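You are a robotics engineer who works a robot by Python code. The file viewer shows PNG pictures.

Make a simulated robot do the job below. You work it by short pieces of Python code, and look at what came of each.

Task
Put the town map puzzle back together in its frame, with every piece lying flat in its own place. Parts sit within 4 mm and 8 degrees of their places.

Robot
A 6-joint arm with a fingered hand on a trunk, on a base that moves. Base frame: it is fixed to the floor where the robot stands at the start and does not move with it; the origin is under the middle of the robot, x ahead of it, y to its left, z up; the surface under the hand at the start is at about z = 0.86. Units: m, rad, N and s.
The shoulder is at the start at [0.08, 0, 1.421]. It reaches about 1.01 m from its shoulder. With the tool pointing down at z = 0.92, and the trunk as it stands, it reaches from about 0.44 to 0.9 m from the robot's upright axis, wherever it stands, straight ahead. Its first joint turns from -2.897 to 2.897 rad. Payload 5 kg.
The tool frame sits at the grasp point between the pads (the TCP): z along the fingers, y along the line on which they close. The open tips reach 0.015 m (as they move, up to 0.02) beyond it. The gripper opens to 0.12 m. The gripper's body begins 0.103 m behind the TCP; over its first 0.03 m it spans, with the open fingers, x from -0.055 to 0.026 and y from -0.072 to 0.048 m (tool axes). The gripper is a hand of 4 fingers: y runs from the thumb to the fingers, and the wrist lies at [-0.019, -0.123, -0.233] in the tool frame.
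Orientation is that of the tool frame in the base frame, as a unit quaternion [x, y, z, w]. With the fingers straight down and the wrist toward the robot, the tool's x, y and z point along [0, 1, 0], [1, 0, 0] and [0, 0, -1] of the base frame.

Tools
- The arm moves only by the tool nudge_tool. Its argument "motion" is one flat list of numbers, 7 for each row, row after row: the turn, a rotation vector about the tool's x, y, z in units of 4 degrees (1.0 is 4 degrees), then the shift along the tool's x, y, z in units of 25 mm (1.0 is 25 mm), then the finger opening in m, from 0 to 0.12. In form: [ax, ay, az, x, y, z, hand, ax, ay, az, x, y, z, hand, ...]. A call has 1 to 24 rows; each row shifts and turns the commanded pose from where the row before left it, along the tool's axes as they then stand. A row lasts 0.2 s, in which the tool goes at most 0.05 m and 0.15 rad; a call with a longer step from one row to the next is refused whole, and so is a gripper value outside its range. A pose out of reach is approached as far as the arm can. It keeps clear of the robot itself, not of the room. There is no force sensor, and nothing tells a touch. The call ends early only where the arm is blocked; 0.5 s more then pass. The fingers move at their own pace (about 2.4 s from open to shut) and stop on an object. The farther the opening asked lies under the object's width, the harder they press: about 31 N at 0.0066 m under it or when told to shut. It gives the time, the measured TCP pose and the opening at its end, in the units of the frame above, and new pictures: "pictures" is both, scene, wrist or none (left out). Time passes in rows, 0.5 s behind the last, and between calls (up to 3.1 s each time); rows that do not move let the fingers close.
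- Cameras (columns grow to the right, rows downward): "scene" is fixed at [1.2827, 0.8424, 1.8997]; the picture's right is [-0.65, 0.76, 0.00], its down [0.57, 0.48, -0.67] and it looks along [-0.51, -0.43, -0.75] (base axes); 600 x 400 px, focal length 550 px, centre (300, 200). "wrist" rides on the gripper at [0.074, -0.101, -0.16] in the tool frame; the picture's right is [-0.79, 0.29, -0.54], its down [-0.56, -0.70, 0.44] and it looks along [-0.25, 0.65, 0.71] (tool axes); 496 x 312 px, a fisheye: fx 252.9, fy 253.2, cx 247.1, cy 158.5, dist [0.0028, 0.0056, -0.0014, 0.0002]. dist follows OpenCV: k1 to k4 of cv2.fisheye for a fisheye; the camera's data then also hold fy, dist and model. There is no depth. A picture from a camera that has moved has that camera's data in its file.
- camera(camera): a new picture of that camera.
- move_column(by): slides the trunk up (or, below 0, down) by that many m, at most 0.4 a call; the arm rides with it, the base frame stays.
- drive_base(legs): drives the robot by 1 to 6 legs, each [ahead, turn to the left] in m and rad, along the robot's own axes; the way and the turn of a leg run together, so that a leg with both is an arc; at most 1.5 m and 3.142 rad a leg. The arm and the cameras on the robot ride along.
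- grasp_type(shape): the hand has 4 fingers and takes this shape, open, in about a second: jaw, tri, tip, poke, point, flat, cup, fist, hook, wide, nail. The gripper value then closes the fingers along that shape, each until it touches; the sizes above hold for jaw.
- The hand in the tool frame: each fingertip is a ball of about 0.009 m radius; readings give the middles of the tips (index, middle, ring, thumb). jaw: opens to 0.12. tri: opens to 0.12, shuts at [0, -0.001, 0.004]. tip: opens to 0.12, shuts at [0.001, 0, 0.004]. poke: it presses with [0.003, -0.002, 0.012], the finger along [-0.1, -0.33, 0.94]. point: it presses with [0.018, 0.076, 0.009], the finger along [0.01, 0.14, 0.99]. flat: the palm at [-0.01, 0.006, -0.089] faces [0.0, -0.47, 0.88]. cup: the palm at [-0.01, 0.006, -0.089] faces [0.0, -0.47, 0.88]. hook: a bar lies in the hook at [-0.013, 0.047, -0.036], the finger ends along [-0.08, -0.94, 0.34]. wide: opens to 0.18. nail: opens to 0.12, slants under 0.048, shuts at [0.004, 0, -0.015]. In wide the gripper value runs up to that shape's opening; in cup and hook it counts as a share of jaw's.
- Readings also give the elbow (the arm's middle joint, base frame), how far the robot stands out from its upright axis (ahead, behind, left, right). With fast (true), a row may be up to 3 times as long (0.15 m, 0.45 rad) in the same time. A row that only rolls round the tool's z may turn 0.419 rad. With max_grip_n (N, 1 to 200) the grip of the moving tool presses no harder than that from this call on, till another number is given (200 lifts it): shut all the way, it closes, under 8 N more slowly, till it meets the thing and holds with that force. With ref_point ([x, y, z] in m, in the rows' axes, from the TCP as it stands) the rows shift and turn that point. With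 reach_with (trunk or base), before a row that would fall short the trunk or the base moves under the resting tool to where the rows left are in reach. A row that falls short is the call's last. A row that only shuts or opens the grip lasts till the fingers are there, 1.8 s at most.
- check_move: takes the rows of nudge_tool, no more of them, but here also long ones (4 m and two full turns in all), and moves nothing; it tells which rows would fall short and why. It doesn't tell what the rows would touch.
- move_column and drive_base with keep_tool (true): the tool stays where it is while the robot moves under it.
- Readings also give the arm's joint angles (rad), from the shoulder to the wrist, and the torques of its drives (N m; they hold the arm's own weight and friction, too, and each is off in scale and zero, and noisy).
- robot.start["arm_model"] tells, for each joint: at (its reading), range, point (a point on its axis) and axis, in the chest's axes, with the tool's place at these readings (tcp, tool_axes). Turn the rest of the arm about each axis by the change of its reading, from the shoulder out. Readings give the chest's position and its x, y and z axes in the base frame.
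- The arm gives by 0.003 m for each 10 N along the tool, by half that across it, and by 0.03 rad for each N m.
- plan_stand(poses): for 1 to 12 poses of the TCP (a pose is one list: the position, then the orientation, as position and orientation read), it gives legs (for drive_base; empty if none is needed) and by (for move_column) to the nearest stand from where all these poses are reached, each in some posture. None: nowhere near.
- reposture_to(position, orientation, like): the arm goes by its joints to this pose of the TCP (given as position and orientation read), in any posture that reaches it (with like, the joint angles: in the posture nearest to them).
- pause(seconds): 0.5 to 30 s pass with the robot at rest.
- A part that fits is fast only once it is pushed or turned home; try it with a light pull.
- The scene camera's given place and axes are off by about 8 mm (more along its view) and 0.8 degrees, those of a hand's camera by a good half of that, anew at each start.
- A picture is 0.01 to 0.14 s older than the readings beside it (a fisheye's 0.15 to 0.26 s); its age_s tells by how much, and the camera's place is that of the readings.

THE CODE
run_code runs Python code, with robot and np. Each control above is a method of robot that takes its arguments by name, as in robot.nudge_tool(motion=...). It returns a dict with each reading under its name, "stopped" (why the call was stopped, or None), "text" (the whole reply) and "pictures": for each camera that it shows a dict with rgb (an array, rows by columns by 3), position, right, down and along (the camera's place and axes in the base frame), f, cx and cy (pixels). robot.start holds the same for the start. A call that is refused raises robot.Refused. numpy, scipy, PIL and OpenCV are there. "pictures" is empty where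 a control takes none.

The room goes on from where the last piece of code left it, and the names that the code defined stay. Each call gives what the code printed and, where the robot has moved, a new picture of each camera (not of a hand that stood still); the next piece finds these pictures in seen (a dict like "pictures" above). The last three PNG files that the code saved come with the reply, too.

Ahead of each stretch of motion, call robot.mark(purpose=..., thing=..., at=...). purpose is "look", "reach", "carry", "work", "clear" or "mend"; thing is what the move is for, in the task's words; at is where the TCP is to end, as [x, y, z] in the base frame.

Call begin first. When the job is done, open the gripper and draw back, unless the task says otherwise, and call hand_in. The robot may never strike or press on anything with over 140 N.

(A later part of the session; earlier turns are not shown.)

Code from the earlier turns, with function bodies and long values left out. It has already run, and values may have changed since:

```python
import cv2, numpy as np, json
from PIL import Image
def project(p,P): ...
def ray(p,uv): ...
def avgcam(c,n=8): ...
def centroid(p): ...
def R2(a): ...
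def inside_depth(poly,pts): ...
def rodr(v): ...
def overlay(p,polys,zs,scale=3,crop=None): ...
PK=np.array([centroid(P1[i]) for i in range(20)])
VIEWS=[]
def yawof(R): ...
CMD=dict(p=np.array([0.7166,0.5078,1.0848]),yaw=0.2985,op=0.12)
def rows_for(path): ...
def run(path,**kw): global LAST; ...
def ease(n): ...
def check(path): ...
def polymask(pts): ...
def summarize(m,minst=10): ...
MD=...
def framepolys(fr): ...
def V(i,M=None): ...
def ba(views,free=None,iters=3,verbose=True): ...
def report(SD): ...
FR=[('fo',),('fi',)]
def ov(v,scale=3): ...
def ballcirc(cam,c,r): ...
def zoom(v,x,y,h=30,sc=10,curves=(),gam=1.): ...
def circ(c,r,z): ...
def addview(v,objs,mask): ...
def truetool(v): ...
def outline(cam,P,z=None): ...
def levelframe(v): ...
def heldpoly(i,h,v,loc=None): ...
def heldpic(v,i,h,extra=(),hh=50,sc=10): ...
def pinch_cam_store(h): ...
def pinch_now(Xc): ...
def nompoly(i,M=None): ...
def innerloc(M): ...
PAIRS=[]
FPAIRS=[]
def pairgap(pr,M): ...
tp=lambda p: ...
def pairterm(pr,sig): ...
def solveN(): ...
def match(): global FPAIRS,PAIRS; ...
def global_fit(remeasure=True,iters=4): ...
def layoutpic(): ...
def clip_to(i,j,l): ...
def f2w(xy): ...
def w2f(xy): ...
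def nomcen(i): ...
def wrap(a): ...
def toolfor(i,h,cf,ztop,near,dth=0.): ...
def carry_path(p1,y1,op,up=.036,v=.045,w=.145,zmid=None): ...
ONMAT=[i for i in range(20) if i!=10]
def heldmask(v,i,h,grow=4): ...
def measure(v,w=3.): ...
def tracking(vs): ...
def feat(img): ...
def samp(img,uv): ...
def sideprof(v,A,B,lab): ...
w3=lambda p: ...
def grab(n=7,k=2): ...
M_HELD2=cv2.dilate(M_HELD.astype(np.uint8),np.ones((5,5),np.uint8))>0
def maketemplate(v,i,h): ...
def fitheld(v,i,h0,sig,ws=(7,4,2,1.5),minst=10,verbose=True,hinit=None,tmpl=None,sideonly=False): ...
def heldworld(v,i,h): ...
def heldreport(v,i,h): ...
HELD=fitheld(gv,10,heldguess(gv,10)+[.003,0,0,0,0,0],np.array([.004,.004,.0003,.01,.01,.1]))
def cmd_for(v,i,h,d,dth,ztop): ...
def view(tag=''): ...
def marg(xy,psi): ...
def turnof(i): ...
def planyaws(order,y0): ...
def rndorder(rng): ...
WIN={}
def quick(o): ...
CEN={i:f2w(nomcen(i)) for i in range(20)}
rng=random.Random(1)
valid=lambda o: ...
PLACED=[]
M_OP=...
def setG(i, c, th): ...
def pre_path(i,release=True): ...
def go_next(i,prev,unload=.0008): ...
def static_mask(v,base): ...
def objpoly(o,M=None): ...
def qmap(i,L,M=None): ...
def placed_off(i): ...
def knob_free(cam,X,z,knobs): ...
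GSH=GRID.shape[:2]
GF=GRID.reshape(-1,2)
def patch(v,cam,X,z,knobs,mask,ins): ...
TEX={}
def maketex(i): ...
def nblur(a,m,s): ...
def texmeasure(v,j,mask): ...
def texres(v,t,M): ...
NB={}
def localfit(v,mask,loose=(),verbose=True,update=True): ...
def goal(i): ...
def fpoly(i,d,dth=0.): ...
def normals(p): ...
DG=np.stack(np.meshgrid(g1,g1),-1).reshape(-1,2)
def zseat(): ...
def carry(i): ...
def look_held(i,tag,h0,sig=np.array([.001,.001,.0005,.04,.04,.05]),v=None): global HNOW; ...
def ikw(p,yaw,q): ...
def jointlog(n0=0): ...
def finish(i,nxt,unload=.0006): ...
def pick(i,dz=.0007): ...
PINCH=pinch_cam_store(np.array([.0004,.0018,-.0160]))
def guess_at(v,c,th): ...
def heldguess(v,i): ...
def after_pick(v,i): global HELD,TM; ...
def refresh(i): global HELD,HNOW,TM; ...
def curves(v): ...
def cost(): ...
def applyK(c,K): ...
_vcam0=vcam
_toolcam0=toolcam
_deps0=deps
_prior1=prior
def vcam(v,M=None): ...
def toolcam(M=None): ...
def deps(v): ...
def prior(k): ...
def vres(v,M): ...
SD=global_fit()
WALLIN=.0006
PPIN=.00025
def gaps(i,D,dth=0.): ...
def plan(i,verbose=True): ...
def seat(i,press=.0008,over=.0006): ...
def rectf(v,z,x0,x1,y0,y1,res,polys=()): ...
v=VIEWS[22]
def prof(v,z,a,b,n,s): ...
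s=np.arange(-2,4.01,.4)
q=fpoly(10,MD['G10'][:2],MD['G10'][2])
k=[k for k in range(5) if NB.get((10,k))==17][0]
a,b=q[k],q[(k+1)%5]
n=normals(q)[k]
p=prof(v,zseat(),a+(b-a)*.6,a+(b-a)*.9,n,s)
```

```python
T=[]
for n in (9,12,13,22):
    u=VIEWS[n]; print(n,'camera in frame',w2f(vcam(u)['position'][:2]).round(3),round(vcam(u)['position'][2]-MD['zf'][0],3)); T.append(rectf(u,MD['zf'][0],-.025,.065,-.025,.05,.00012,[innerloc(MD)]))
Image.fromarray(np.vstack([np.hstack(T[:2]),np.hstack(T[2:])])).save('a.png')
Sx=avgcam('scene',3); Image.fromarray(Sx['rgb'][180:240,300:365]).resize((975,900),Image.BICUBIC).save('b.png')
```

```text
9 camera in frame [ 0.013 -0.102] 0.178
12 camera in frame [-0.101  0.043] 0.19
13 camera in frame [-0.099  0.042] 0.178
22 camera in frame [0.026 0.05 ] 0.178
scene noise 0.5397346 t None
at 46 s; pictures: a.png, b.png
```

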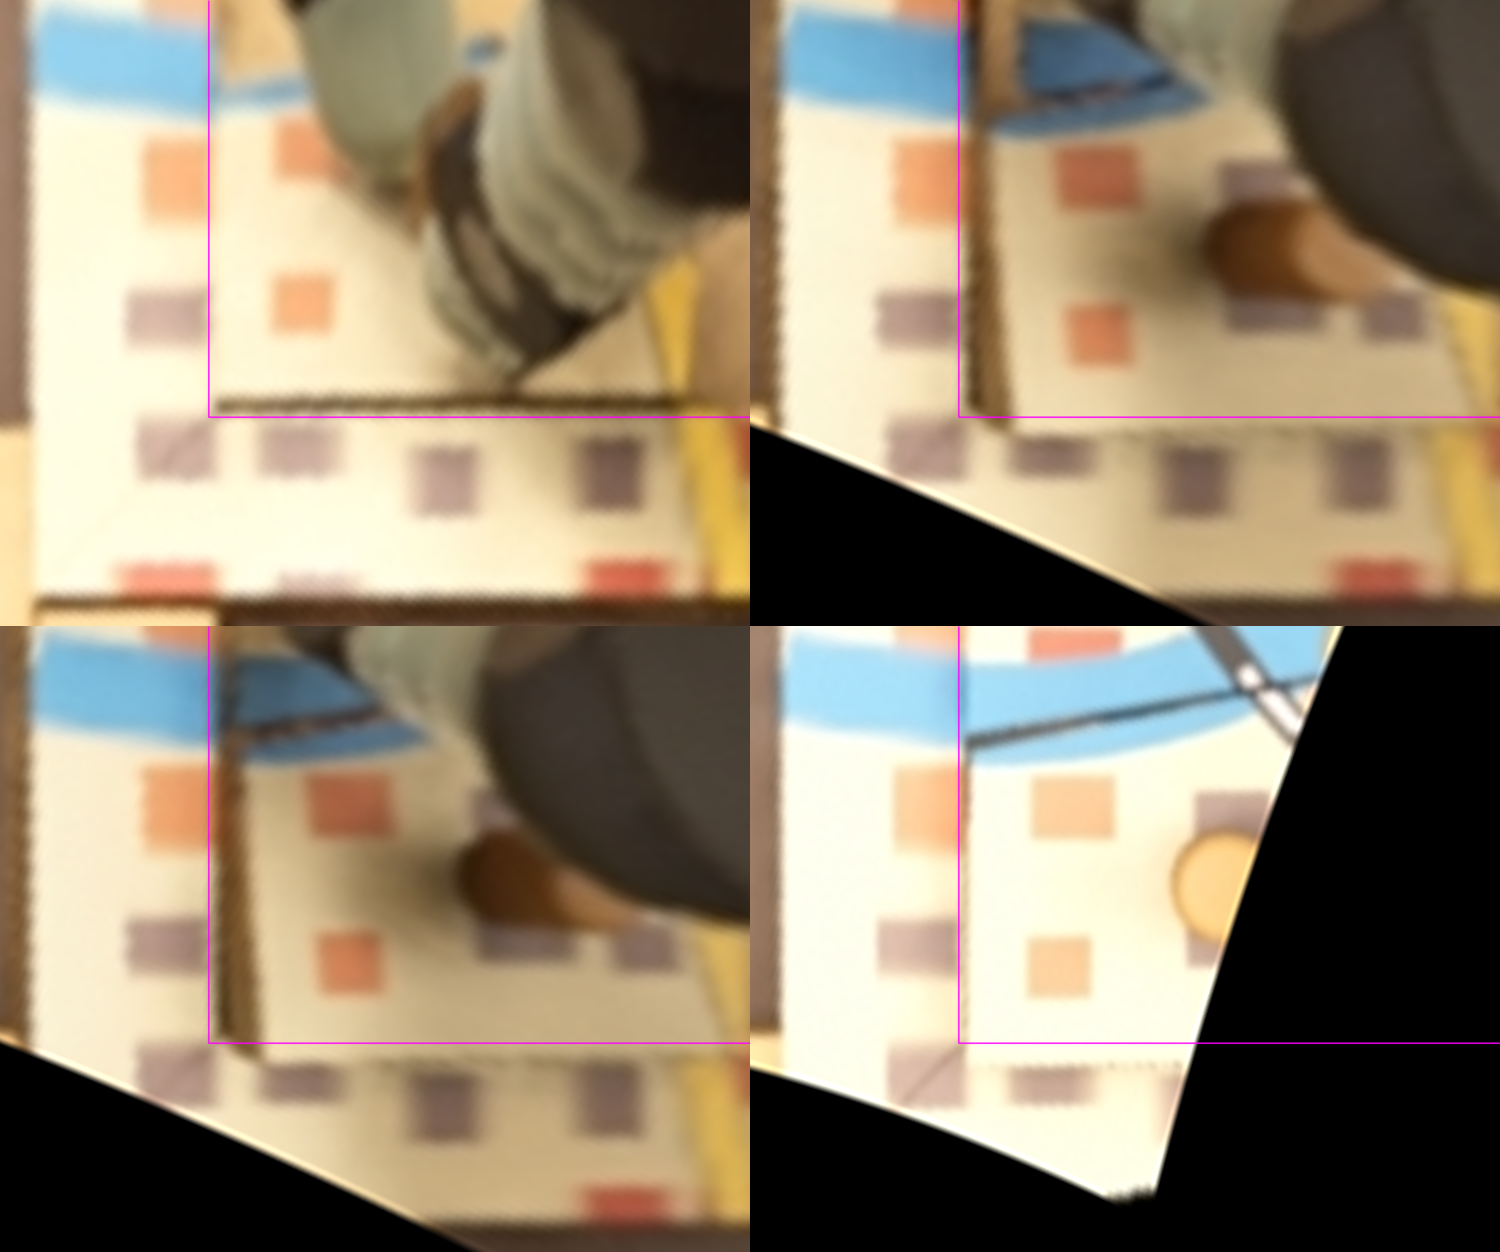

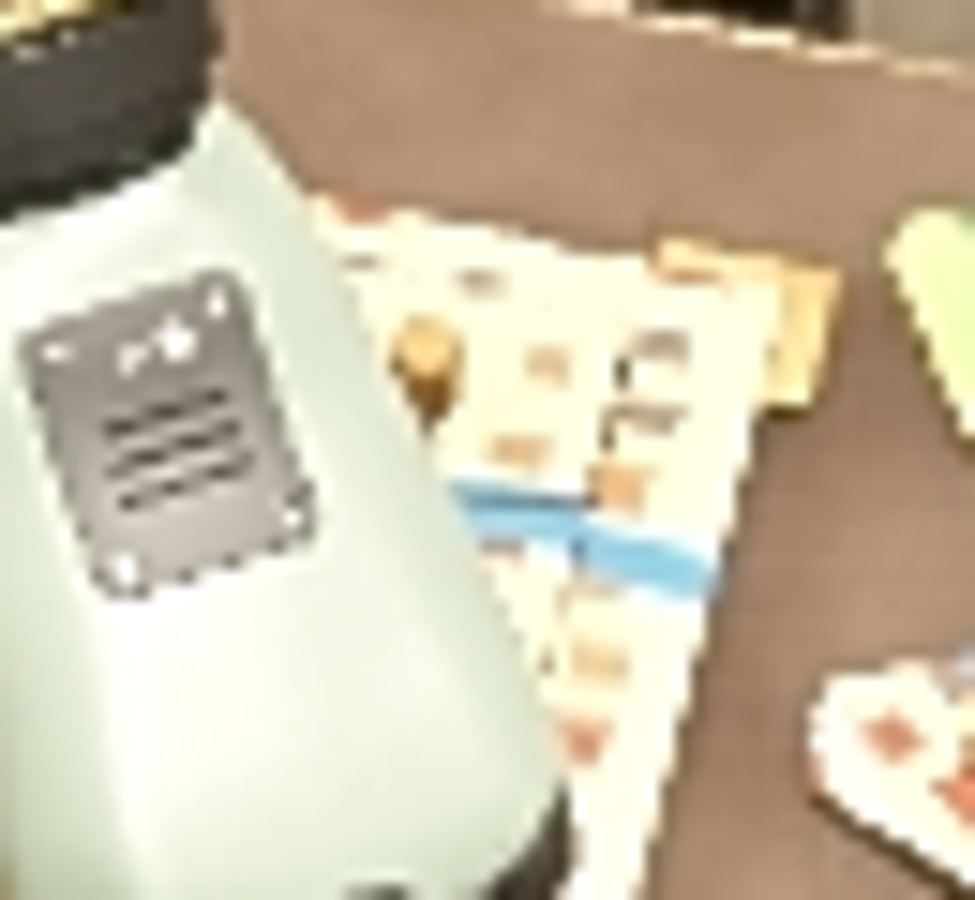

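```python
_prior2=prior
def prior(k): return (np.array([0,.05,0,0]),np.array([.012,.02,.4,.4])) if k=='bias' else _prior2(k)
SD=global_fit(); SD=global_fit(); report(SD); print(cost(),'gap',MD['gap'],'pinch',pinch_now(PINCH))
for j in (10,17,6): maketex(j)
def q3(j,L,g):
    """g: dx,dy,dth,dz,slope x,slope y (frame axes) -> world points of local points L"""
    a=MD['N%d'%j][2]+g[2]; F=np.c_[L@R2(a).T,np.zeros(len(L))]@rodr([g[5],-g[4],0]).T
    return np.c_[f2w(F[:,:2]+nomcen(j)+g[:2]),F[:,2]+zseat()+g[3]]
def fit6(j,views,g0=None,verbose=True):
    g=np.r_[MD['G%d'%j],0,0,0.] if g0 is None else np.array(g0,float); gp=g.copy(); ins=inside_depth(V(j)-centroid(V(j)),GF)>.0018; kn=[qmap(k,np.zeros((1,2)))[0] for k in PLACED]; S=[]
    for v,mask in views:
        cam=vcam(v); f,ok,ppm=patch(v,cam,qmap(j,GF),zseat(),kn,mask,ins)
        if ok.sum()<300 or ppm<.4: continue
        ref=max(TEX[j],key=lambda r:(r[1]&ok).sum()*min(r[2],ppm)**2); m=ok&ref[1]; mi=cv2.erode(m.astype(np.uint8),np.ones((3,3),np.uint8))>0
        if mi.sum()>200: S.append((v,cam,ref,m,mi,min(ppm,ref[2])))
    if not S: print(j,'not seen'); return None
    def res(g,s):
        P=q3(j,GF,g); out=[]
        for v,cam,ref,m,mi,ppm in S:
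            u=project(cam,P).reshape(GSH+(2,)).astype(np.float32); a=nblur(cv2.remap(v['feat'],u[...,0],u[...,1],cv2.INTER_CUBIC),m,s); b=nblur(ref[0],m,s)
            a=(a-nblur(a,m,4.))[mi]; b=(b-nblur(b,m,4.))[mi]; gain=np.clip((a*b).sum(0)/((b*b).sum(0)+1e-6),.5,2); out.append(((a-b*gain)*ppm).ravel())
        return np.concatenate(out)
    st=np.array([.0002,.0002,.008,.0004,.012,.012]); pr=1/np.array([.003,.003,.1,.004,.15,.15])**2
    for it in range(8):
        s=1.6 if it<3 else .8; r=res(g,s); J=np.array([(res(g+e,s)-res(g-e,s))/(2*e.sum()) for e in np.diag(st)]).T; w=1/(1+(r/.025)**2); s2=(w*r*r).sum()/w.sum()*60
        Hh=(J*w[:,None]).T@J/s2+np.diag(pr); g=g-np.linalg.solve(Hh,J.T@(w*r)/s2+pr*(g-gp))
    sd=np.sqrt(np.diag(np.linalg.inv(Hh))); P=q3(j,V(j)-centroid(V(j)),g)
    if verbose: print('piece %2d views %d xy %5.1f %5.1f turn %4.1f dz %4.1f (%.1f) slope %4.1f %4.1f (%.1f %.1f) corners dz'%(j,len(S),g[0]*1e3,g[1]*1e3,np.degrees(g[2]),g[3]*1e3,sd[3]*1e3,*np.degrees(g[4:]),*np.degrees(sd[4:])),((P[:,2]-zseat())*1e3).round(1))
    return g
def hm(v): return heldmask(v,v['held'],v['h'],4) if 'held' in v and not v['tag'].startswith('pre') else M_OP
g10=fit6(10,[(VIEWS[n],hm(VIEWS[n])) for n in (12,21,22)])
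g17=fit6(17,[(VIEWS[n],hm(VIEWS[n])) for n in (21,22)])
Sx['id']=-1
g17=fit6(17,[(VIEWS[n],hm(VIEWS[n])) for n in (21,22)]+[(Sx,None)])
refresh(6)
```

```text
DW [0.9 0.4 3.5 2.3 1.8 2.1] +- [1.1 1.3 0.9 1.3 1.1 1.8]
zp [880.3] +- [2.4]
zf [881.] +- [2.4]
fr [  529.2   378.6 -1131.9   240.8   191.2    21.5    23.7] +- [0.3 0.3 1.  0.3 0.2 0.  0.3]
bias [ 26.9 140.9  74.2 148.9] +- [11.  15.9 58.4 71. ]
(1594, 753.8, 0.625) gap [0.00078157] pinch [-0.00093071  0.00198442 -0.01516528]
piece 10 views 3 xy   0.7  -1.3 turn  0.8 dz  2.6 (0.4) slope  0.6 -7.8 (1.2 0.8) corners dz [ 5.2  5.7  0.5 -0.6  0.3]
piece 17 views 2 xy   0.5  -1.4 turn -1.0 dz  0.2 (0.7) slope  0.8  2.7 (3.1 2.6) corners dz [ 1.3 -1.4 -0.3  1.6]
piece 17 views 2 xy   0.5  -1.4 turn -1.0 dz  0.2 (0.7) slope  0.8  2.7 (3.1 2.6) corners dz [ 1.3 -1.4 -0.3  1.6]
local: static 80 q edges 0 tex [(10, 0.94), (17, 0.94)] cam sd [0.05 0.06 0.08]
  10: 0.5 -1.6 0.8°; 17: 0.6 -1.2 -0.6°
held 6 xyz [ -0.95   3.17 -15.29] tilt,turn [0.08, -0.05, 33.08] sd [0.15 0.09 0.28] [0.1  0.09 0.05] edges [2 3] res [ 0.2 -0.   0.3  0.6] tex 0.02
piece 6 off nominal mm [0.58 0.17] deg -0.00 top above rim 4.09 tilt(frame) deg [0.2 0.1]
at 46 s; pictures: none, as the robot has not moved
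```

```python
from scipy.optimize import linprog
WALLIN=.0002; PPIN=.00005; g0=float(MD['gap'][0])*1e3
ADJ={i:[] for i in range(20)}
for i,k,j,l,_,_ in PAIRS+FPAIRS:
    n=normals(nompoly(i))[k]; ADJ[i].append((j,n))
    if j>=0: ADJ[j].append((i,-n))
CN={i:nomcen(i) for i in range(20)}
def layout(L,res=.15,lim=2.0):
    A=[];b=[]
    for i in range(20):
        for j,n in ADJ[i]:
            if j>i or j<0:
                row=np.zeros(40); row[2*i:2*i+2]=n
                if j>=0: row[2*j:2*j+2]=-n
                A.append(row); b.append(g0-res-(.2 if j<0 else 0))
        for a in np.arange(12)*np.pi/6:
            row=np.zeros(40); row[2*i:2*i+2]=np.cos(a),np.sin(a); A.append(row); b.append(lim if i!=L else .3)
    c=np.concatenate([-(CN[i]-CN[L])/(np.linalg.norm(CN[i]-CN[L])+1e-9) for i in range(20)])
    return linprog(c,np.array(A),np.array(b),bounds=(None,None)).x.reshape(20,2)
g2=np.arange(-4.5,4.51,.25); D2=np.stack(np.meshgrid(g2,g2),-1).reshape(-1,2); D2=D2[np.linalg.norm(D2,axis=1)<4.6]
def mkclear(X):
    cache={}
    def clear(i,placed):
        key=(i,frozenset(j for j,n in ADJ[i] if j in placed))
        if key not in cache:
            cache[key]=min(2.4,float(np.min([g0-(.2 if j<0 else -X[j]@n)-(X[i]+D2)@n for j,n in ADJ[i] if j<0 or j in placed]+[np.full(len(D2),9)],0).max()))
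        return cache[key]
    return clear
def clears(o,clear):
    pl={10,17,6}; out=[]
    for i in o: out.append(clear(i,pl)); pl.add(i)
    return np.array(out)
REST=[i for i in range(20) if i not in (10,17,6)]; RES={}
def quick2(o):
    y=np.radians(110); p=CEN[10]; c=0
    for i in o:
        cc,a,t=min((max(abs(np.clip(y,lo,hi)-y)/.145,np.linalg.norm(PK[i]-p)/.045)+.3*abs(np.clip(y,lo,hi)-y)/.145+abs(t)/.145,np.clip(y,lo,hi),t) for lo,hi,t in WIN[i]); c+=cc; y=a+t; p=CEN[i]
    return c
for L in (5,19,18,16,15,4):
    X=layout(L); clear=mkclear(X); sc=lambda o:(np.clip(2.4-clears(o,clear),0,None)**2).sum()
    o=sorted([i for i in REST if i!=L],key=lambda i:-np.linalg.norm(CN[i]-CN[L]))+[L]; s=sc(o); bo,bs=o,s
    for it in range(8000):
        o2=o[:-1]; x=o2.pop(rng.randrange(16)); o2.insert(rng.randrange(16),x); o2.append(L); s2=sc(o2)
        if s2<s+(-np.log(rng.random()))*.3*(1-it/8000): o,s=o2,s2
        if s<bs: bo,bs=o,s
    RES[L]=(bs,bo,X); print(L,round(bs,2),bo,clears(bo,clear).round(1))
```

```text
5 5.03 [7, 8, 3, 12, 9, 11, 0, 16, 13, 15, 4, 19, 2, 1, 18, 14, 5] [2.4 2.4 1.4 2.4 2.4 2.4 2.4 2.3 2.4 1.9 1.5 1.7 1.9 1.9 1.3 1.6 1.9]
19 7.5 [8, 11, 7, 9, 0, 3, 1, 18, 16, 12, 13, 14, 15, 4, 2, 5, 19] [2.4 2.4 2.4 2.4 1.5 2.1 1.9 1.9 2.3 1.4 2.4 1.6 1.9 1.5 0.7 1.8 2. ]
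18 5.96 [8, 3, 4, 15, 13, 12, 11, 7, 2, 9, 19, 16, 0, 1, 14, 5, 18] [2.4 1.4 2.4 2.4 1.4 2.4 2.4 1.7 1.9 2.4 1.8 1.6 2.4 1.9 2.4 1.2 1.8]
16 5.75 [8, 4, 2, 3, 14, 15, 1, 11, 13, 5, 0, 19, 18, 12, 9, 7, 16] [2.4 2.4 1.2 2.1 2.4 2.4 2.4 2.1 1.4 1.3 2.4 2.2 1.9 1.9 2.4 1.4 1.7]
15 6.25 [11, 0, 1, 2, 14, 18, 9, 7, 16, 12, 5, 4, 8, 3, 13, 19, 15] [2.4 2.4 1.9 2.4 1.7 2.4 1.6 1.2 2.3 1.3 2.3 2.2 1.7 2.4 2.4 1.2 1.8]
4 4.87 [7, 9, 12, 11, 0, 1, 8, 3, 13, 16, 18, 14, 19, 15, 5, 2, 4] [2.4 2.4 2.4 2.4 2.1 1.9 2.4 1.4 2.2 2.3 1.3 2.1 1.7 1.8 1.9 1.4 2. ]
at 46 s; pictures: none, as the robot has not moved
```

```python
out={}
for L in (5,4):
    bs,bo,X=RES[L]; clear=mkclear(X); sc=lambda o:(np.clip(2.4-clears(o,clear),0,None)**2).sum()+quick2(o)*.03
    o=bo[:]; s=sc(o); bo,bs=o,s
    for it in range(6000):
        o2=o[:-1]; x=o2.pop(rng.randrange(16)); o2.insert(rng.randrange(16),x); o2.append(L); s2=sc(o2)
        if s2<s+(-np.log(rng.random()))*.15*(1-it/6000): o,s=o2,s2
        if s<bs: bo,bs=o,s
    out[L]=(bs,bo,X); print(L,round(bs,2),round(quick2(bo)),bo,clears(bo,clear).round(1))
bs,ORDER,XG=min(out.values(),key=lambda x:x[0]); print({i:XG[i].round(1).tolist() for i in range(20)})
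def goal(i): return XG[i]*1e-3
c,_,l=planyaws(ORDER,np.radians(110)); YAW={i:(a,b) for i,a,b,m in l}; print([(i,round(np.degrees(a)),round(np.degrees(b)),round(float(m),2)) for i,a,b,m in l])
def release_rows(i,unload=.0005):
    v=VIEWS[-1]; c,th,n=heldworld(v,i,HNOW); d=w2f(c[:2])-nomcen(i); dth=wrap(th-MD['fr'][2]-MD['N%d'%i][2]); t,_=plan(i,False)
    if np.linalg.norm(t-d)>.0007 or abs(dth)>.02:
        p,y=cmd_for(v,i,HNOW,t,0,c[2]+unload); print('last slide',((t-d)*1e3).round(1)); d=t; dth=0
    else: p,y=CMD['p']+[0,0,unload],CMD['yaw']
    MD['G%d'%i]=np.r_[d,dth]
    if i not in PLACED: PLACED.append(i)
    return [(p,y,0.),(p,y,.024),(p,y,.024),(p,y,.024),(p+[0,0,.009],y,.024)]
def travel(p1,yaw,p0,y0):
    n=max(int(np.ceil(np.linalg.norm((p1-p0)[:2])/.045))+1,3); ny=int(np.ceil(abs(yaw-y0)/.145))+1; n=max(n,ny-1)
    s=np.r_[0,ease(n),1]; sy=np.r_[ease(n+1),1]; z=np.full(n+2,p1[2]+.016); z[0]=p0[2]+.018; z[-2]=p1[2]+.008; z[-1]=p1[2]
    return [(np.r_[p0[:2]+s[k]*(p1-p0)[:2],z[k]],y0+sy[k]*(yaw-y0),.024) for k in range(n+2)]
rel=release_rows(6); yaw=np.radians(112); kn=q3(10,np.zeros((1,2)),g10)[0]
p1=np.r_[kn[:2]-R2(yaw)@pinch_now(PINCH)[:2],zseat()+.042]; path=travel(p1,yaw,rel[-1][0],rel[-1][1]); print(check(rel+path))
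robot.mark(purpose='clear',thing='puzzle piece 6',at=rel[-1][0].tolist()); run(rel)
robot.mark(purpose='mend',thing='puzzle piece 10',at=p1.tolist()); run(path)
v=view('pre10b'); addview(v,[('m',j) for j in ONMAT]+FR,static_mask(v,M_OP)); tracking([v])
g10=fit6(10,[(VIEWS[n],hm(VIEWS[n])) for n in (12,22,-1)],g10); g17=fit6(17,[(VIEWS[n],hm(VIEWS[n])) for n in (22,-1)]); fit6(6,[(v,M_OP)])
Image.fromarray(zoom(v,240,212,h=80,sc=6,curves=[outline(vcam(v),q3(10,V(10)-centroid(V(10)),g10))])).save('a.png')
```

```text
5 13.89 296 [11, 7, 9, 0, 8, 12, 3, 16, 13, 1, 15, 4, 19, 2, 18, 14, 5] [2.4 2.4 2.4 2.4 2.4 2.4 1.4 2.3 2.4 1.9 1.9 1.5 1.7 1.9 1.3 1.6 1.9]
4 13.35 283 [11, 8, 3, 7, 12, 9, 0, 1, 13, 16, 18, 19, 15, 14, 5, 2, 4] [2.4 2.4 1.4 2.4 2.4 2.4 2.1 1.9 2.2 2.3 1.3 1.7 1.8 2.1 1.9 1.4 2. ]
{0: [0.4, -0.4], 1: [1.3, -0.4], 2: [2.0, -0.4], 3: [-0.6, 0.4], 4: [-0.3, -0.1], 5: [2.0, 0.5], 6: [-0.4, 0.4], 7: [0.4, 0.2], 8: [-0.4, 1.1], 9: [0.4, 0.8], 10: [-0.4, -0.4], 11: [0.4, 0.3], 12: [1.1, 0.4], 13: [1.7, 0.4], 14: [2.0, -0.4], 15: [0.9, 1.7], 16: [1.0, 0.5], 17: [-0.4, -1.1], 18: [1.4, 0.6], 19: [1.7, 0.8]}
[(11, 68, -36, 0.28), (8, -37, 71, 0.47), (3, 71, -38, 0.23), (7, -55, 117, 0.12), (12, 92, 30, 0.31), (9, 32, -1, 0.59), (0, 26, -32, 0.26), (1, -49, 82, 0.26), (13, 107, -25, 0.38), (16, -13, 30, 0.25), (18, 32, 89, 0.27), (19, 89, 95, 0.3), (15, 101, -5, 0.49), (14, 2, 84, 0.32), (5, 89, -27, 0.27), (2, -49, 84, 0.38), (4, 83, 80, 0.26)]
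last slide [-1.   0.2]
every row is in reach
fingertips at the last pose, as now bent (base frame): [[0.555, 0.371, 0.921], [0.573, 0.363, 0.995], [0.594, 0.369, 1.004], [0.567, 0.348, 0.922]]
t 48.8 rows 5 stop None pos [0.6927, 0.4343, 0.9087] err mm [-0.6  2.1  0.6] rot err mrad [-1.9  0.5 -2.8] open 0.0272 chest z 1.4895
t 50.7 rows 8 stop None pos [0.5615, 0.3614, 0.9253] err mm [-0.7  0.7 -0.7] rot err mrad [3.9 0.8 2.6] open 0.0272 chest z 1.49
view 23 n 42 mad 1.20 pose corr [-0.2 -0.6  1.1  0.5  1.   0.8]
23 pre10b vis [0.4 0.8 0.6] [4.5 3.  0.1] read [-0.7  0.7 -0.7] pic [-0.1 -0.2 -0.2]
piece 10 views 3 xy   0.6  -1.3 turn  0.7 dz  2.6 (0.3) slope -0.2 -7.8 (0.9 0.5) corners dz [ 5.6  5.2  0.  -0.9  0.6]
piece 17 views 1 xy   0.5  -1.3 turn -0.9 dz  0.2 (0.9) slope -0.4  2.3 (4.3 3.4) corners dz [ 1.6 -0.8 -0.8  1.1]
piece  6 views 1 xy   0.7   0.4 turn  0.1 dz -2.0 (1.6) slope -2.1 -0.7 (1.5 2.3) corners dz [-2.6 -3.  -1.6 -1. ]
at 51 s; pictures: scene, wrist, a.png
```

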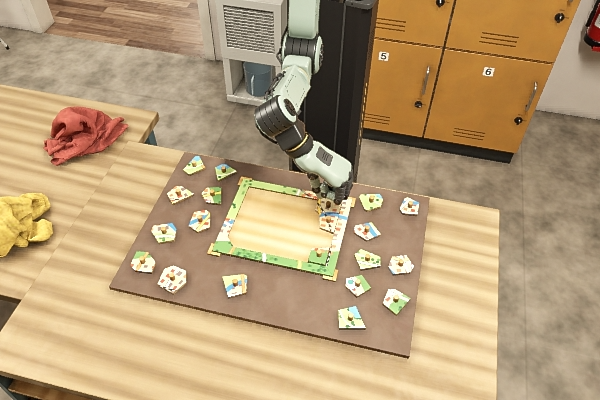

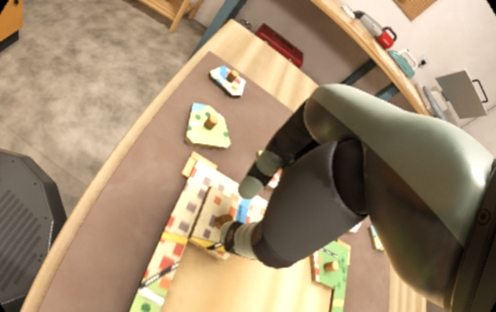

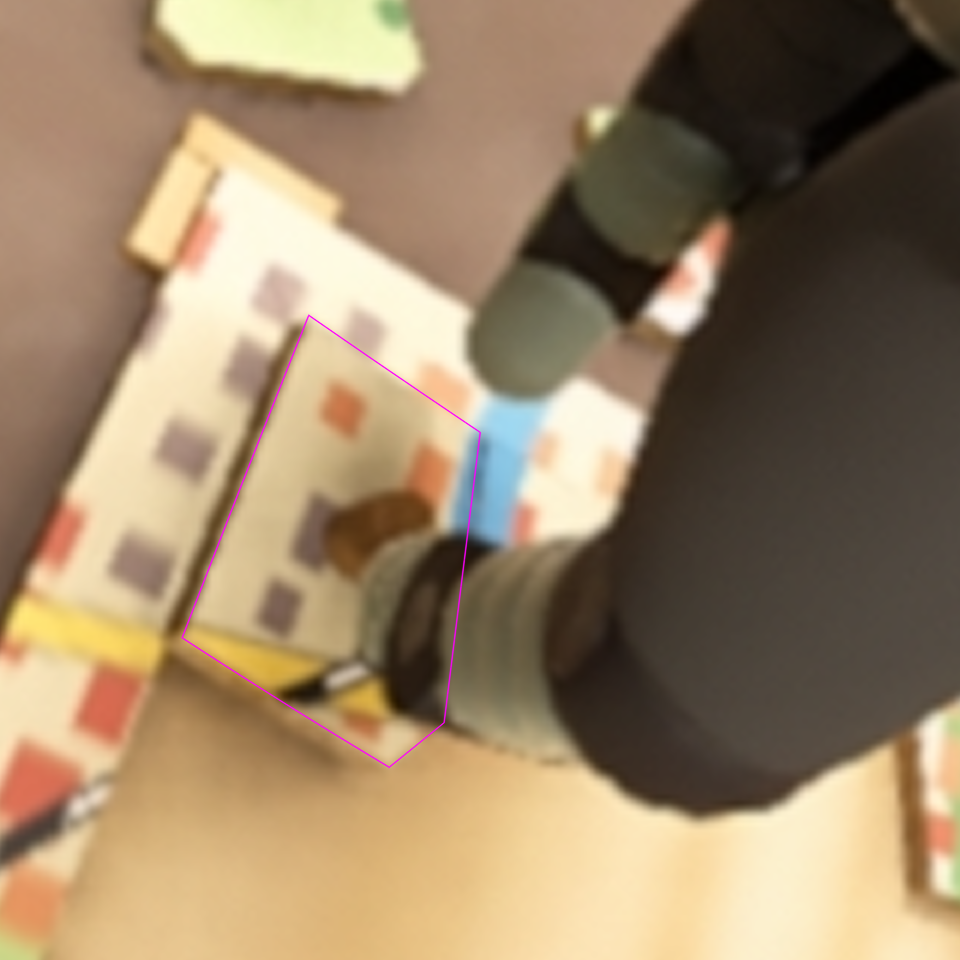

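```python
def knobpt(j,g,h=.0115):
    P=q3(j,np.array([[0,0],[1.,0],[0,1.]]),g); n=np.cross(P[1]-P[0],P[2]-P[0]); return P[0],P[0]+n*h
def aim(v,top,kn,dz=.0008):
    p,R=truetool(v); pn=pinch_now(PINCH); tgt=np.r_[kn[:2]-R2(yawof(R))@pn[:2],top[2]-pn[2]+dz]; return v['cmd']['p']+tgt-p
top,kn=knobpt(10,g10); p1=aim(v,top,kn); y=CMD['yaw']; print((p1-CMD['p'])*1e3)
robot.mark(purpose='mend',thing='puzzle piece 10',at=p1.tolist())
r=run([(p1+[0,0,.016],y,.024),(p1+[0,0,.005],y,.024),(p1,y,.024)]); print('torque change',(np.array(r['joint torques'])-v['read']['joint torques']).round(1))
v=view('pre10c'); addview(v,[('m',j) for j in ONMAT]+FR,static_mask(v,M_OP)); tracking([v])
g10=fit6(10,[(VIEWS[n],hm(VIEWS[n])) for n in (12,22,-2,-1)],g10); top,kn=knobpt(10,g10); pl,Rl=levelframe(v); print('knob in hand',(Rl.T@(kn-pl)*1e3).round(1),(Rl.T@(top-pl)*1e3).round(1),'pinch',(pinch_now(PINCH)*1e3).round(1))
Image.fromarray(zoom(v,240,212,h=60,sc=7,curves=[outline(vcam(v),q3(10,V(10)-centroid(V(10)),g10))])).save('a.png')
```

```text
[  1.00085895  -0.12699696 -24.05590869]
t 51.7 rows 3 stop None pos [0.5621, 0.3615, 0.9027] err mm [-1.1  1.   0.8] rot err mrad [3.5 2.7 2.6] open 0.0272 chest z 1.49
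torque change [ 0.5 -1.8  0.9  1.  -0.   0.1 -0.1]
view 24 n 42 mad 1.09 pose corr [0.8 1.8 0.7 1.9 1.1 1.3]
24 pre10c vis [1.1 1.1 1.4] [4.5 5.  0.1] read [-1.1  1.   0.8] pic [-0.7  0.1  0. ]
piece 10 views 4 xy   0.5  -1.3 turn  0.6 dz  2.5 (0.2) slope -0.5 -7.7 (0.7 0.4) corners dz [ 5.6  5.  -0.1 -1.   0.8]
knob in hand [-1.   2.9 -5.4] [ -1.    4.4 -16.8] pinch [ -0.9   2.  -15.2]
at 52 s; pictures: scene, wrist, a.png
```

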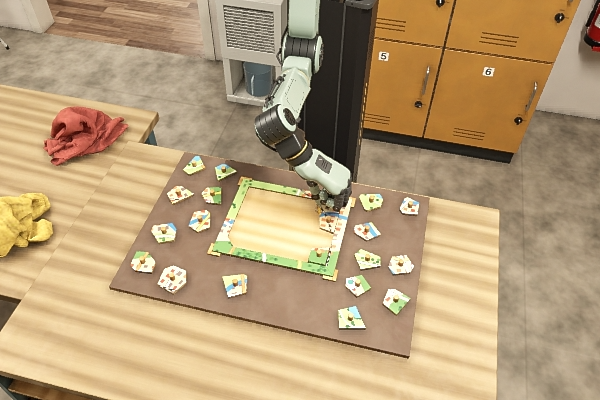

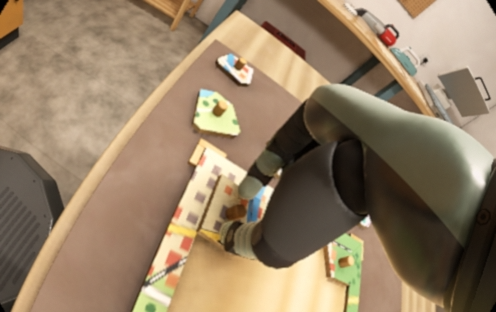

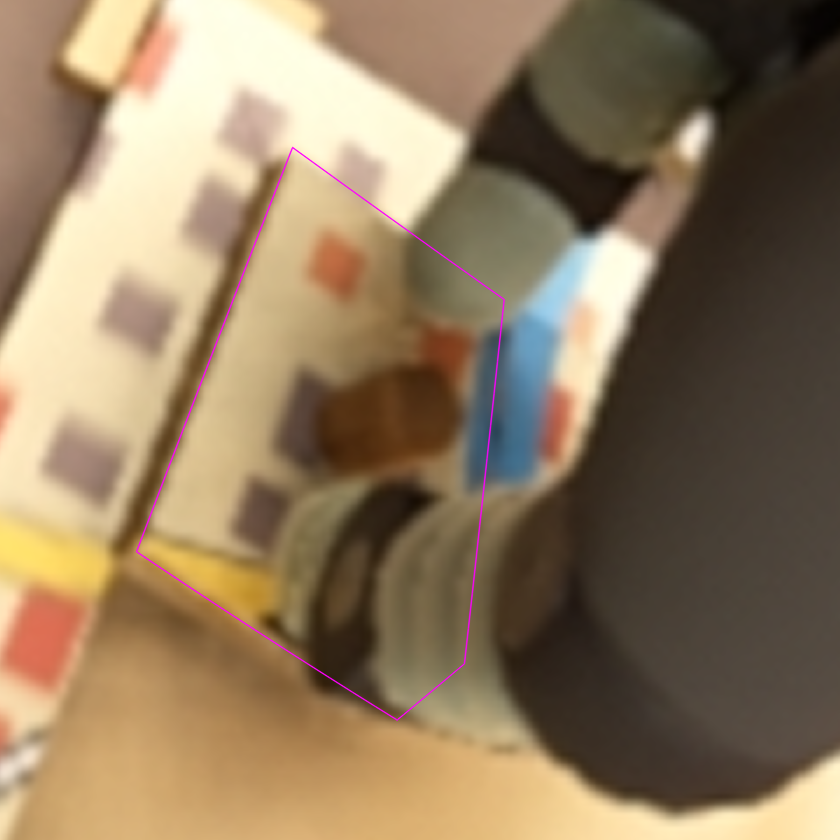

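```python
fd=lambda dx,dy,dz: np.r_[R2(MD['fr'][2])@[dx,dy],dz]*1e-3
p=CMD['p']+fd(0,-.4,-.7)
path=[(p,y,.024),(p,y,0.),(p,y,0.),(p,y,0.),(p+fd(0,1.5,0),y,0.),(p+fd(0,3.2,0),y,0.),(p+fd(0,3.2,0),y,0.),(p+fd(0,2.6,-1.5),y,0.),(p+fd(0,1.6,-3.6),y,0.)]
robot.mark(purpose='mend',thing='puzzle piece 10',at=path[-1][0].tolist())
r=run(path,max_grip_n=6); print(r['fingertips'][0],r['fingertips'][3],'torque change',(np.array(r['joint torques'])-v['read']['joint torques']).round(1))
v=view('mend10'); addview(v,[('m',j) for j in ONMAT]+FR,static_mask(v,M_HELD2)); tracking([v])
g=fit6(10,[(v,M_HELD2)],[.0005,.0005,0,0,0,0])
Image.fromarray(np.hstack([zoom(v,240,212,h=60,sc=6,curves=[outline(vcam(v),q3(10,V(10)-centroid(V(10)),g))]),zoom(v,240,212,h=60,sc=6)])).save('a.png')
```

```text
t 54.2 rows 9 stop None pos [0.5646, 0.362, 0.9005] err mm [0.3 0.9 2.9] rot err mrad [5.9 1.1 0.2] open 0.0069 chest z 1.4901
[0.0024, 0.011, 0.0051] [-0.0009, -0.0147, 0.0025] torque change [ 0.7 -0.5 -1.5 -1.1 -0.3 -0.2  0.1]
view 25 n 40 mad 1.15 pose corr [1.  0.6 0.8 1.6 0.7 0.2]
25 mend10 vis [1.6 1.9 2.5] [ 6.9  2.  -0.7] read [0.3 0.9 2.9] pic [-0.   1.2  2.3]
piece 10 views 1 xy   0.3   1.1 turn -0.5 dz  0.6 (2.5) slope -0.3  2.6 (2.4 3.9) corners dz [-0.1 -0.5  1.3  1.7  1.5]
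at 54 s; pictures: scene, wrist, a.png
```

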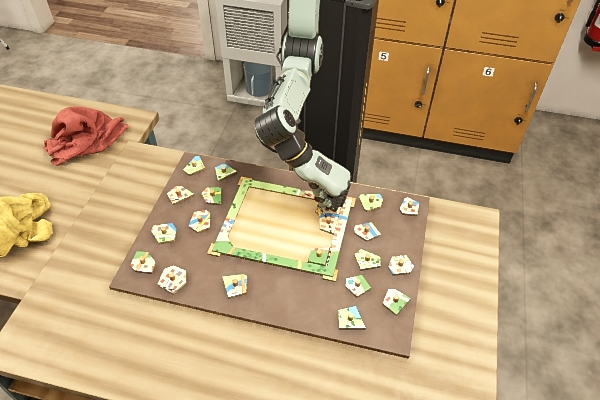

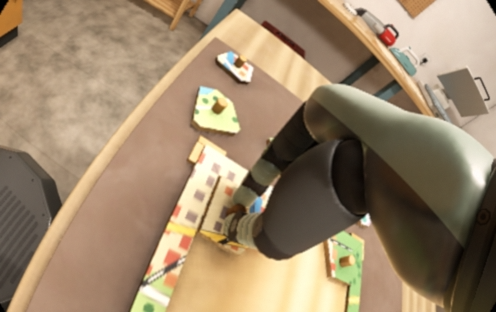

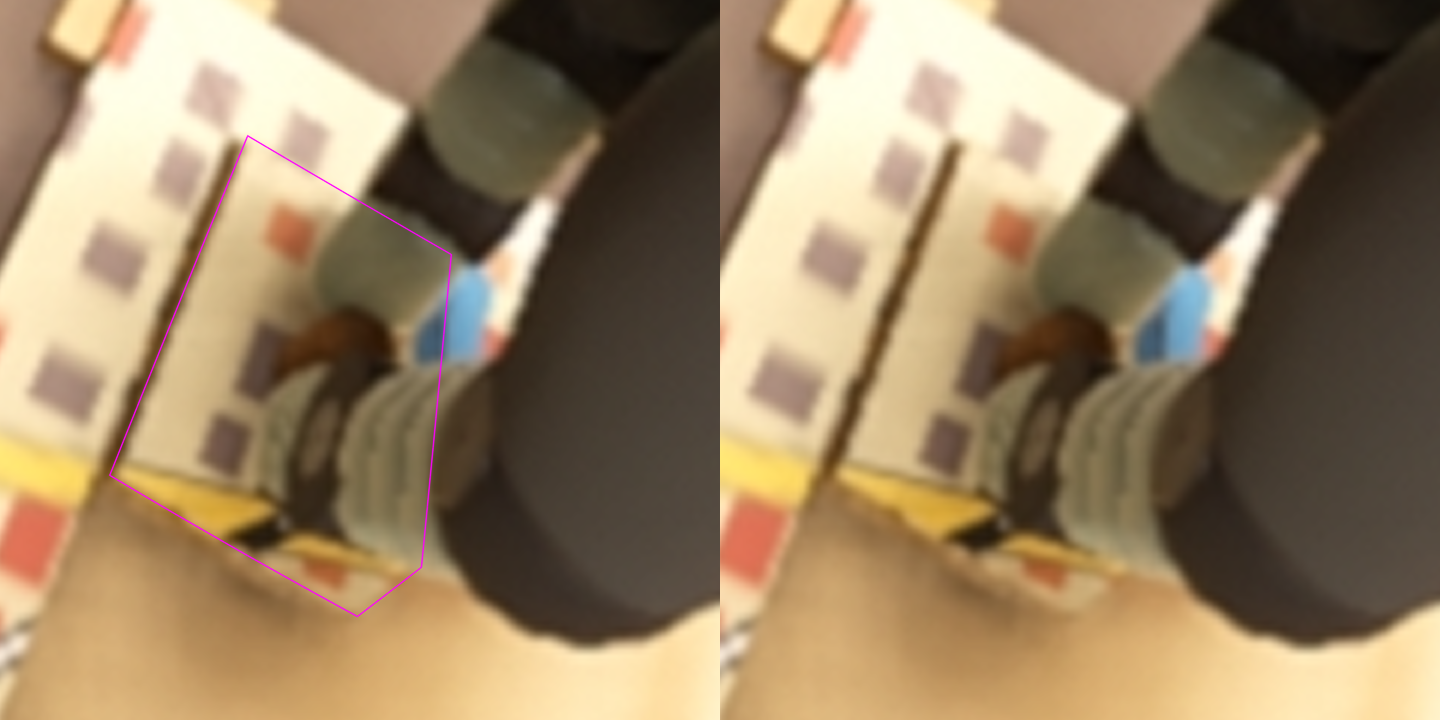

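```python
def travel(p1,yaw,p0,y0):
    n=max(int(np.ceil(np.linalg.norm((p1-p0)[:2])/.045))+1,3); ny=int(np.ceil(abs(yaw-y0)/.145))+1; n=max(n,ny-2)
    s=np.r_[0,ease(n),1,1]; sy=np.r_[ease(n+2),1]; z=np.full(n+3,p1[2]+.036); z[0]=p0[2]+.018; z[-3]=p1[2]+.026; z[-2]=p1[2]+.010; z[-1]=p1[2]
    return [(np.r_[p0[:2]+s[k]*(p1-p0)[:2],z[k]],y0+sy[k]*(yaw-y0),.024) for k in range(n+3)]
def goto(nxt,rel,prev):
    yaw=YAW[nxt][0]; pn=pinch_now(PINCH); p1=np.r_[centroid(V(nxt))-R2(yaw)@pn[:2],MD['zp'][0]-pn[2]+.004]
    path=travel(p1,yaw,rel[-1][0],rel[-1][1]); assert len(path)<=24,len(path)
    keep=dict(CMD); CMD['p']=rel[-1][0]; CMD['yaw']=rel[-1][1]; tx=check(path) if len(path)+5>24 else None; CMD.update(keep)
    tx=tx or check(rel+path); assert 'every row is in reach' in tx,tx
    robot.mark(purpose='clear',thing='puzzle piece %d'%prev,at=rel[-1][0].tolist()); run(rel)
    robot.mark(purpose='reach',thing='puzzle piece %d'%nxt,at=(p1-[0,0,.003]).tolist()); run(path)
    v=view('pre%d'%nxt); addview(v,[('m',j) for j in ONMAT]+FR,static_mask(v,M_OP))
    SD=global_fit(); print('gap',MD['gap'],'W,H',MD['fr'][3:5],'pinch',(pinch_now(PINCH)*1e3).round(1)); localfit(v,M_OP,loose=[prev]); tracking([v])
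    h0=heldguess(v,nxt); print('knob in hand',(h0[:3]*1e3).round(1),'edges',sum(x[0]==('m',nxt) for x in v['obs'])//2)
    Image.fromarray(np.hstack([heldpic(v,nxt,h0,hh=52,sc=6),overlay(vcam(v),*zip(*[objpoly(o) for o in v['objs']+[('q',j) for j in PLACED]]),scale=2)])).save('a.png'); return v
p=CMD['p']+fd(-1.0,-2.2,.8); rel=[(p,y,0.),(p,y,0.),(p,y,.024),(p,y,.024),(p,y,.024),(p+[0,0,.009],y,.024)]
MD['G10']=np.array([0,-.0003,0.]); MD['G17']=np.array([.0003,0.,0.])
v=goto(11,rel,10)
```

```text
t 56.7 rows 6 stop None pos [0.5614, 0.3624, 0.909] err mm [-0.5  1.4  1.6] rot err mrad [3.9 0.8 2.6] open 0.0232 chest z 1.49
t 59.3 rows 11 stop None pos [0.7734, 0.581, 0.8992] err mm [-1.2  1.8 -0.2] rot err mrad [ 0.   0.  -2.6] open 0.0234 chest z 1.4901
view 26 n 46 mad 1.12 pose corr [-2.   2.8  0.5 -0.3 -0.3  0.4]
gap [0.00075887] W,H [0.2405776  0.19100839] pinch [ -1.    1.9 -15.2]
local: static 46 q edges 0 tex [] cam sd [0.04 0.07 0.15]
  
26 pre11 vis [-1.6  0.4  0.4] [ 0.1  2.6 -2.5] read [-1.2  1.8 -0.2] pic [-1.1  0.7  0.1]
knob in hand [ -0.9   0.2 -19.7] edges 3
at 59 s; pictures: scene, wrist, a.png
```

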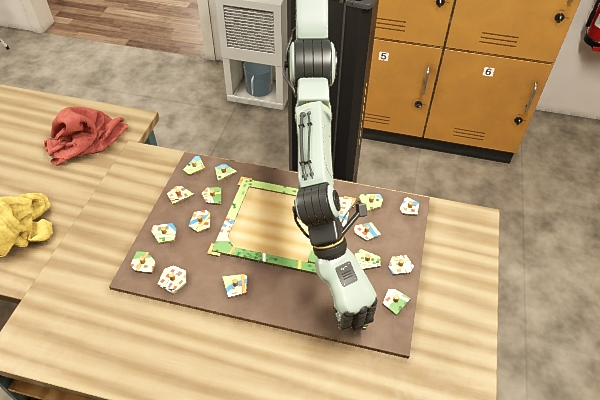

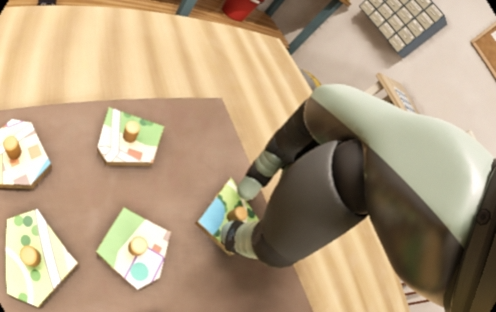

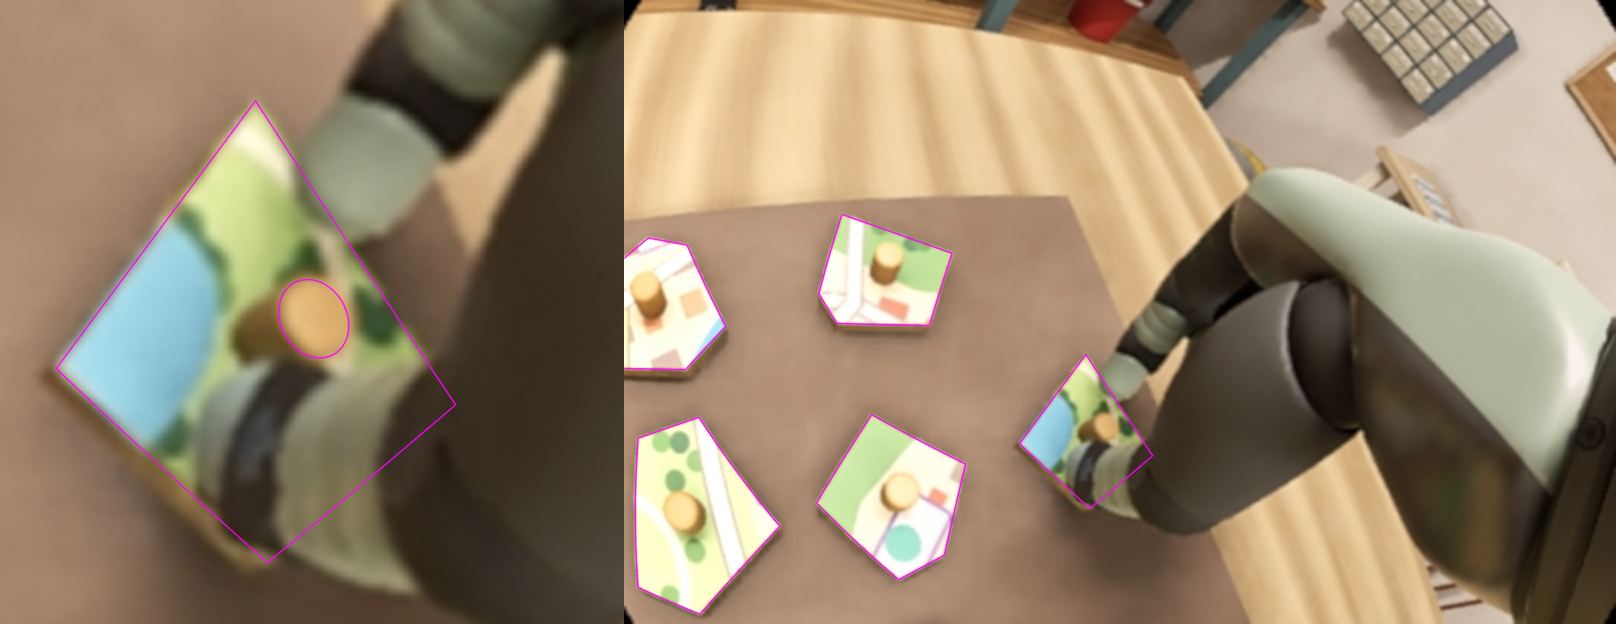

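```python
PINCH=pinch_cam_store(pinch_now(PINCH)+[.0003,.0003,0])
def pick(i,dz=.0002):
    v=VIEWS[-1]; c=np.r_[centroid(V(i)),MD['zp'][0]]; p1=aim(v,c,c,dz); y=CMD['yaw']
    path=[(p1+[0,0,.001],y,.024),(p1,y,.024),(p1,y,0.),(p1,y,0.),(p1,y,0.)]
    robot.mark(purpose='reach',thing='puzzle piece %d'%i,at=p1.tolist())
    r=run(path,max_grip_n=6); print(r['fingertips'][0],r['fingertips'][3],'torque change',(np.array(r['joint torques'])-v['read']['joint torques']).round(1)); maketex(i); ONMAT.remove(i); v=view('grip%d'%i)
    after_pick(v,i); pn=pinch_now(PINCH)
    ok=r['opening']>.003 and abs(HELD[1]-pn[1])<.0025 and len(v['hobs'])>=4 and np.abs(HELD[:2]-heldguess(v,i)[:2]).max()<.003
    print('grip ok',ok); import shutil; shutil.copy('a.png','g.png'); return ok
if pick(11): v=carry(11)
```

```text
t 61.4 rows 5 stop None pos [0.7746, 0.5789, 0.8967] err mm [-1.7  0.7  1.5] rot err mrad [ 0.   0.  -2.6] open 0.005 chest z 1.49
[0.0021, 0.0099, 0.0046] [-0.0003, -0.0154, 0.0034] torque change [ 0.4  1.4  1.  -0.4 -0.   0.  -0. ]
view 27 n 38 mad 0.72 pose corr [-1.4 -0.1 -0.1 -0.7  1.4 -0.2]
27 grip11 vis [-0.6  0.8  1.2] [ 1.9 -0.5 -1.8] read [-1.7  0.7  1.5] pic [ 0.1 -0.7  1.4]
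held 11 xyz [ -1.21   2.68 -16.17] tilt,turn [0.04, 0.99, -66.6] sd [0.16 0.1  0.24] [0.33 0.38 0.27] edges [0 1 2 3] res [-1.2  0.3  1.5  0.5 -1.9  0.7  0.2  0.6] 
before closing [ -1.4   3.  -16.2] moved mm [ 0.2 -0.3  0.1] deg 1.3
grip ok True
plan 11 target [0.4 0.3] {'w0': 0.8, 'w1': 0.1} drop [-1.7  1.7] {'w0': 2.2, 'w1': 2.2}
t 65.0 rows 16 stop None pos [0.641, 0.1922, 0.9121] err mm [-3.4  0.7  0.8] rot err mrad [1.8 0.9 4.9] open 0.0061 chest z 1.49
view 28 n 84 mad 1.20 pose corr [ 1.  -0.4  3.1  0.   0.7  2.6]
local: static 84 q edges 1 tex [(17, 0.93)] cam sd [0.08 0.13 0.12]
  17: -0.3 0.0 0.0°
28 hov11 vis [-2.7  1.7  3. ] [ 3.2 -1.6  5.7] read [-3.4  0.7  0.8] pic [-2.8  1.3  0.5]
held 11 xyz [ -1.22   2.94 -16.57] tilt,turn [0.05, 0.68, -66.72] sd [0.1  0.07 0.18] [0.06 0.05 0.04] edges [0 2 3] res [ 1.2 -1.  -2.7 -4.2 -5.  -2.3] tex 0.01
piece 11 off nominal mm [-4.55  0.28] deg 0.21 top above rim 16.79 tilt(frame) deg [0.7 0.1]
gaps now {'w0': 0.8, 'w1': 5.0}
at 65 s; pictures: scene, wrist, g.png, a.png
```

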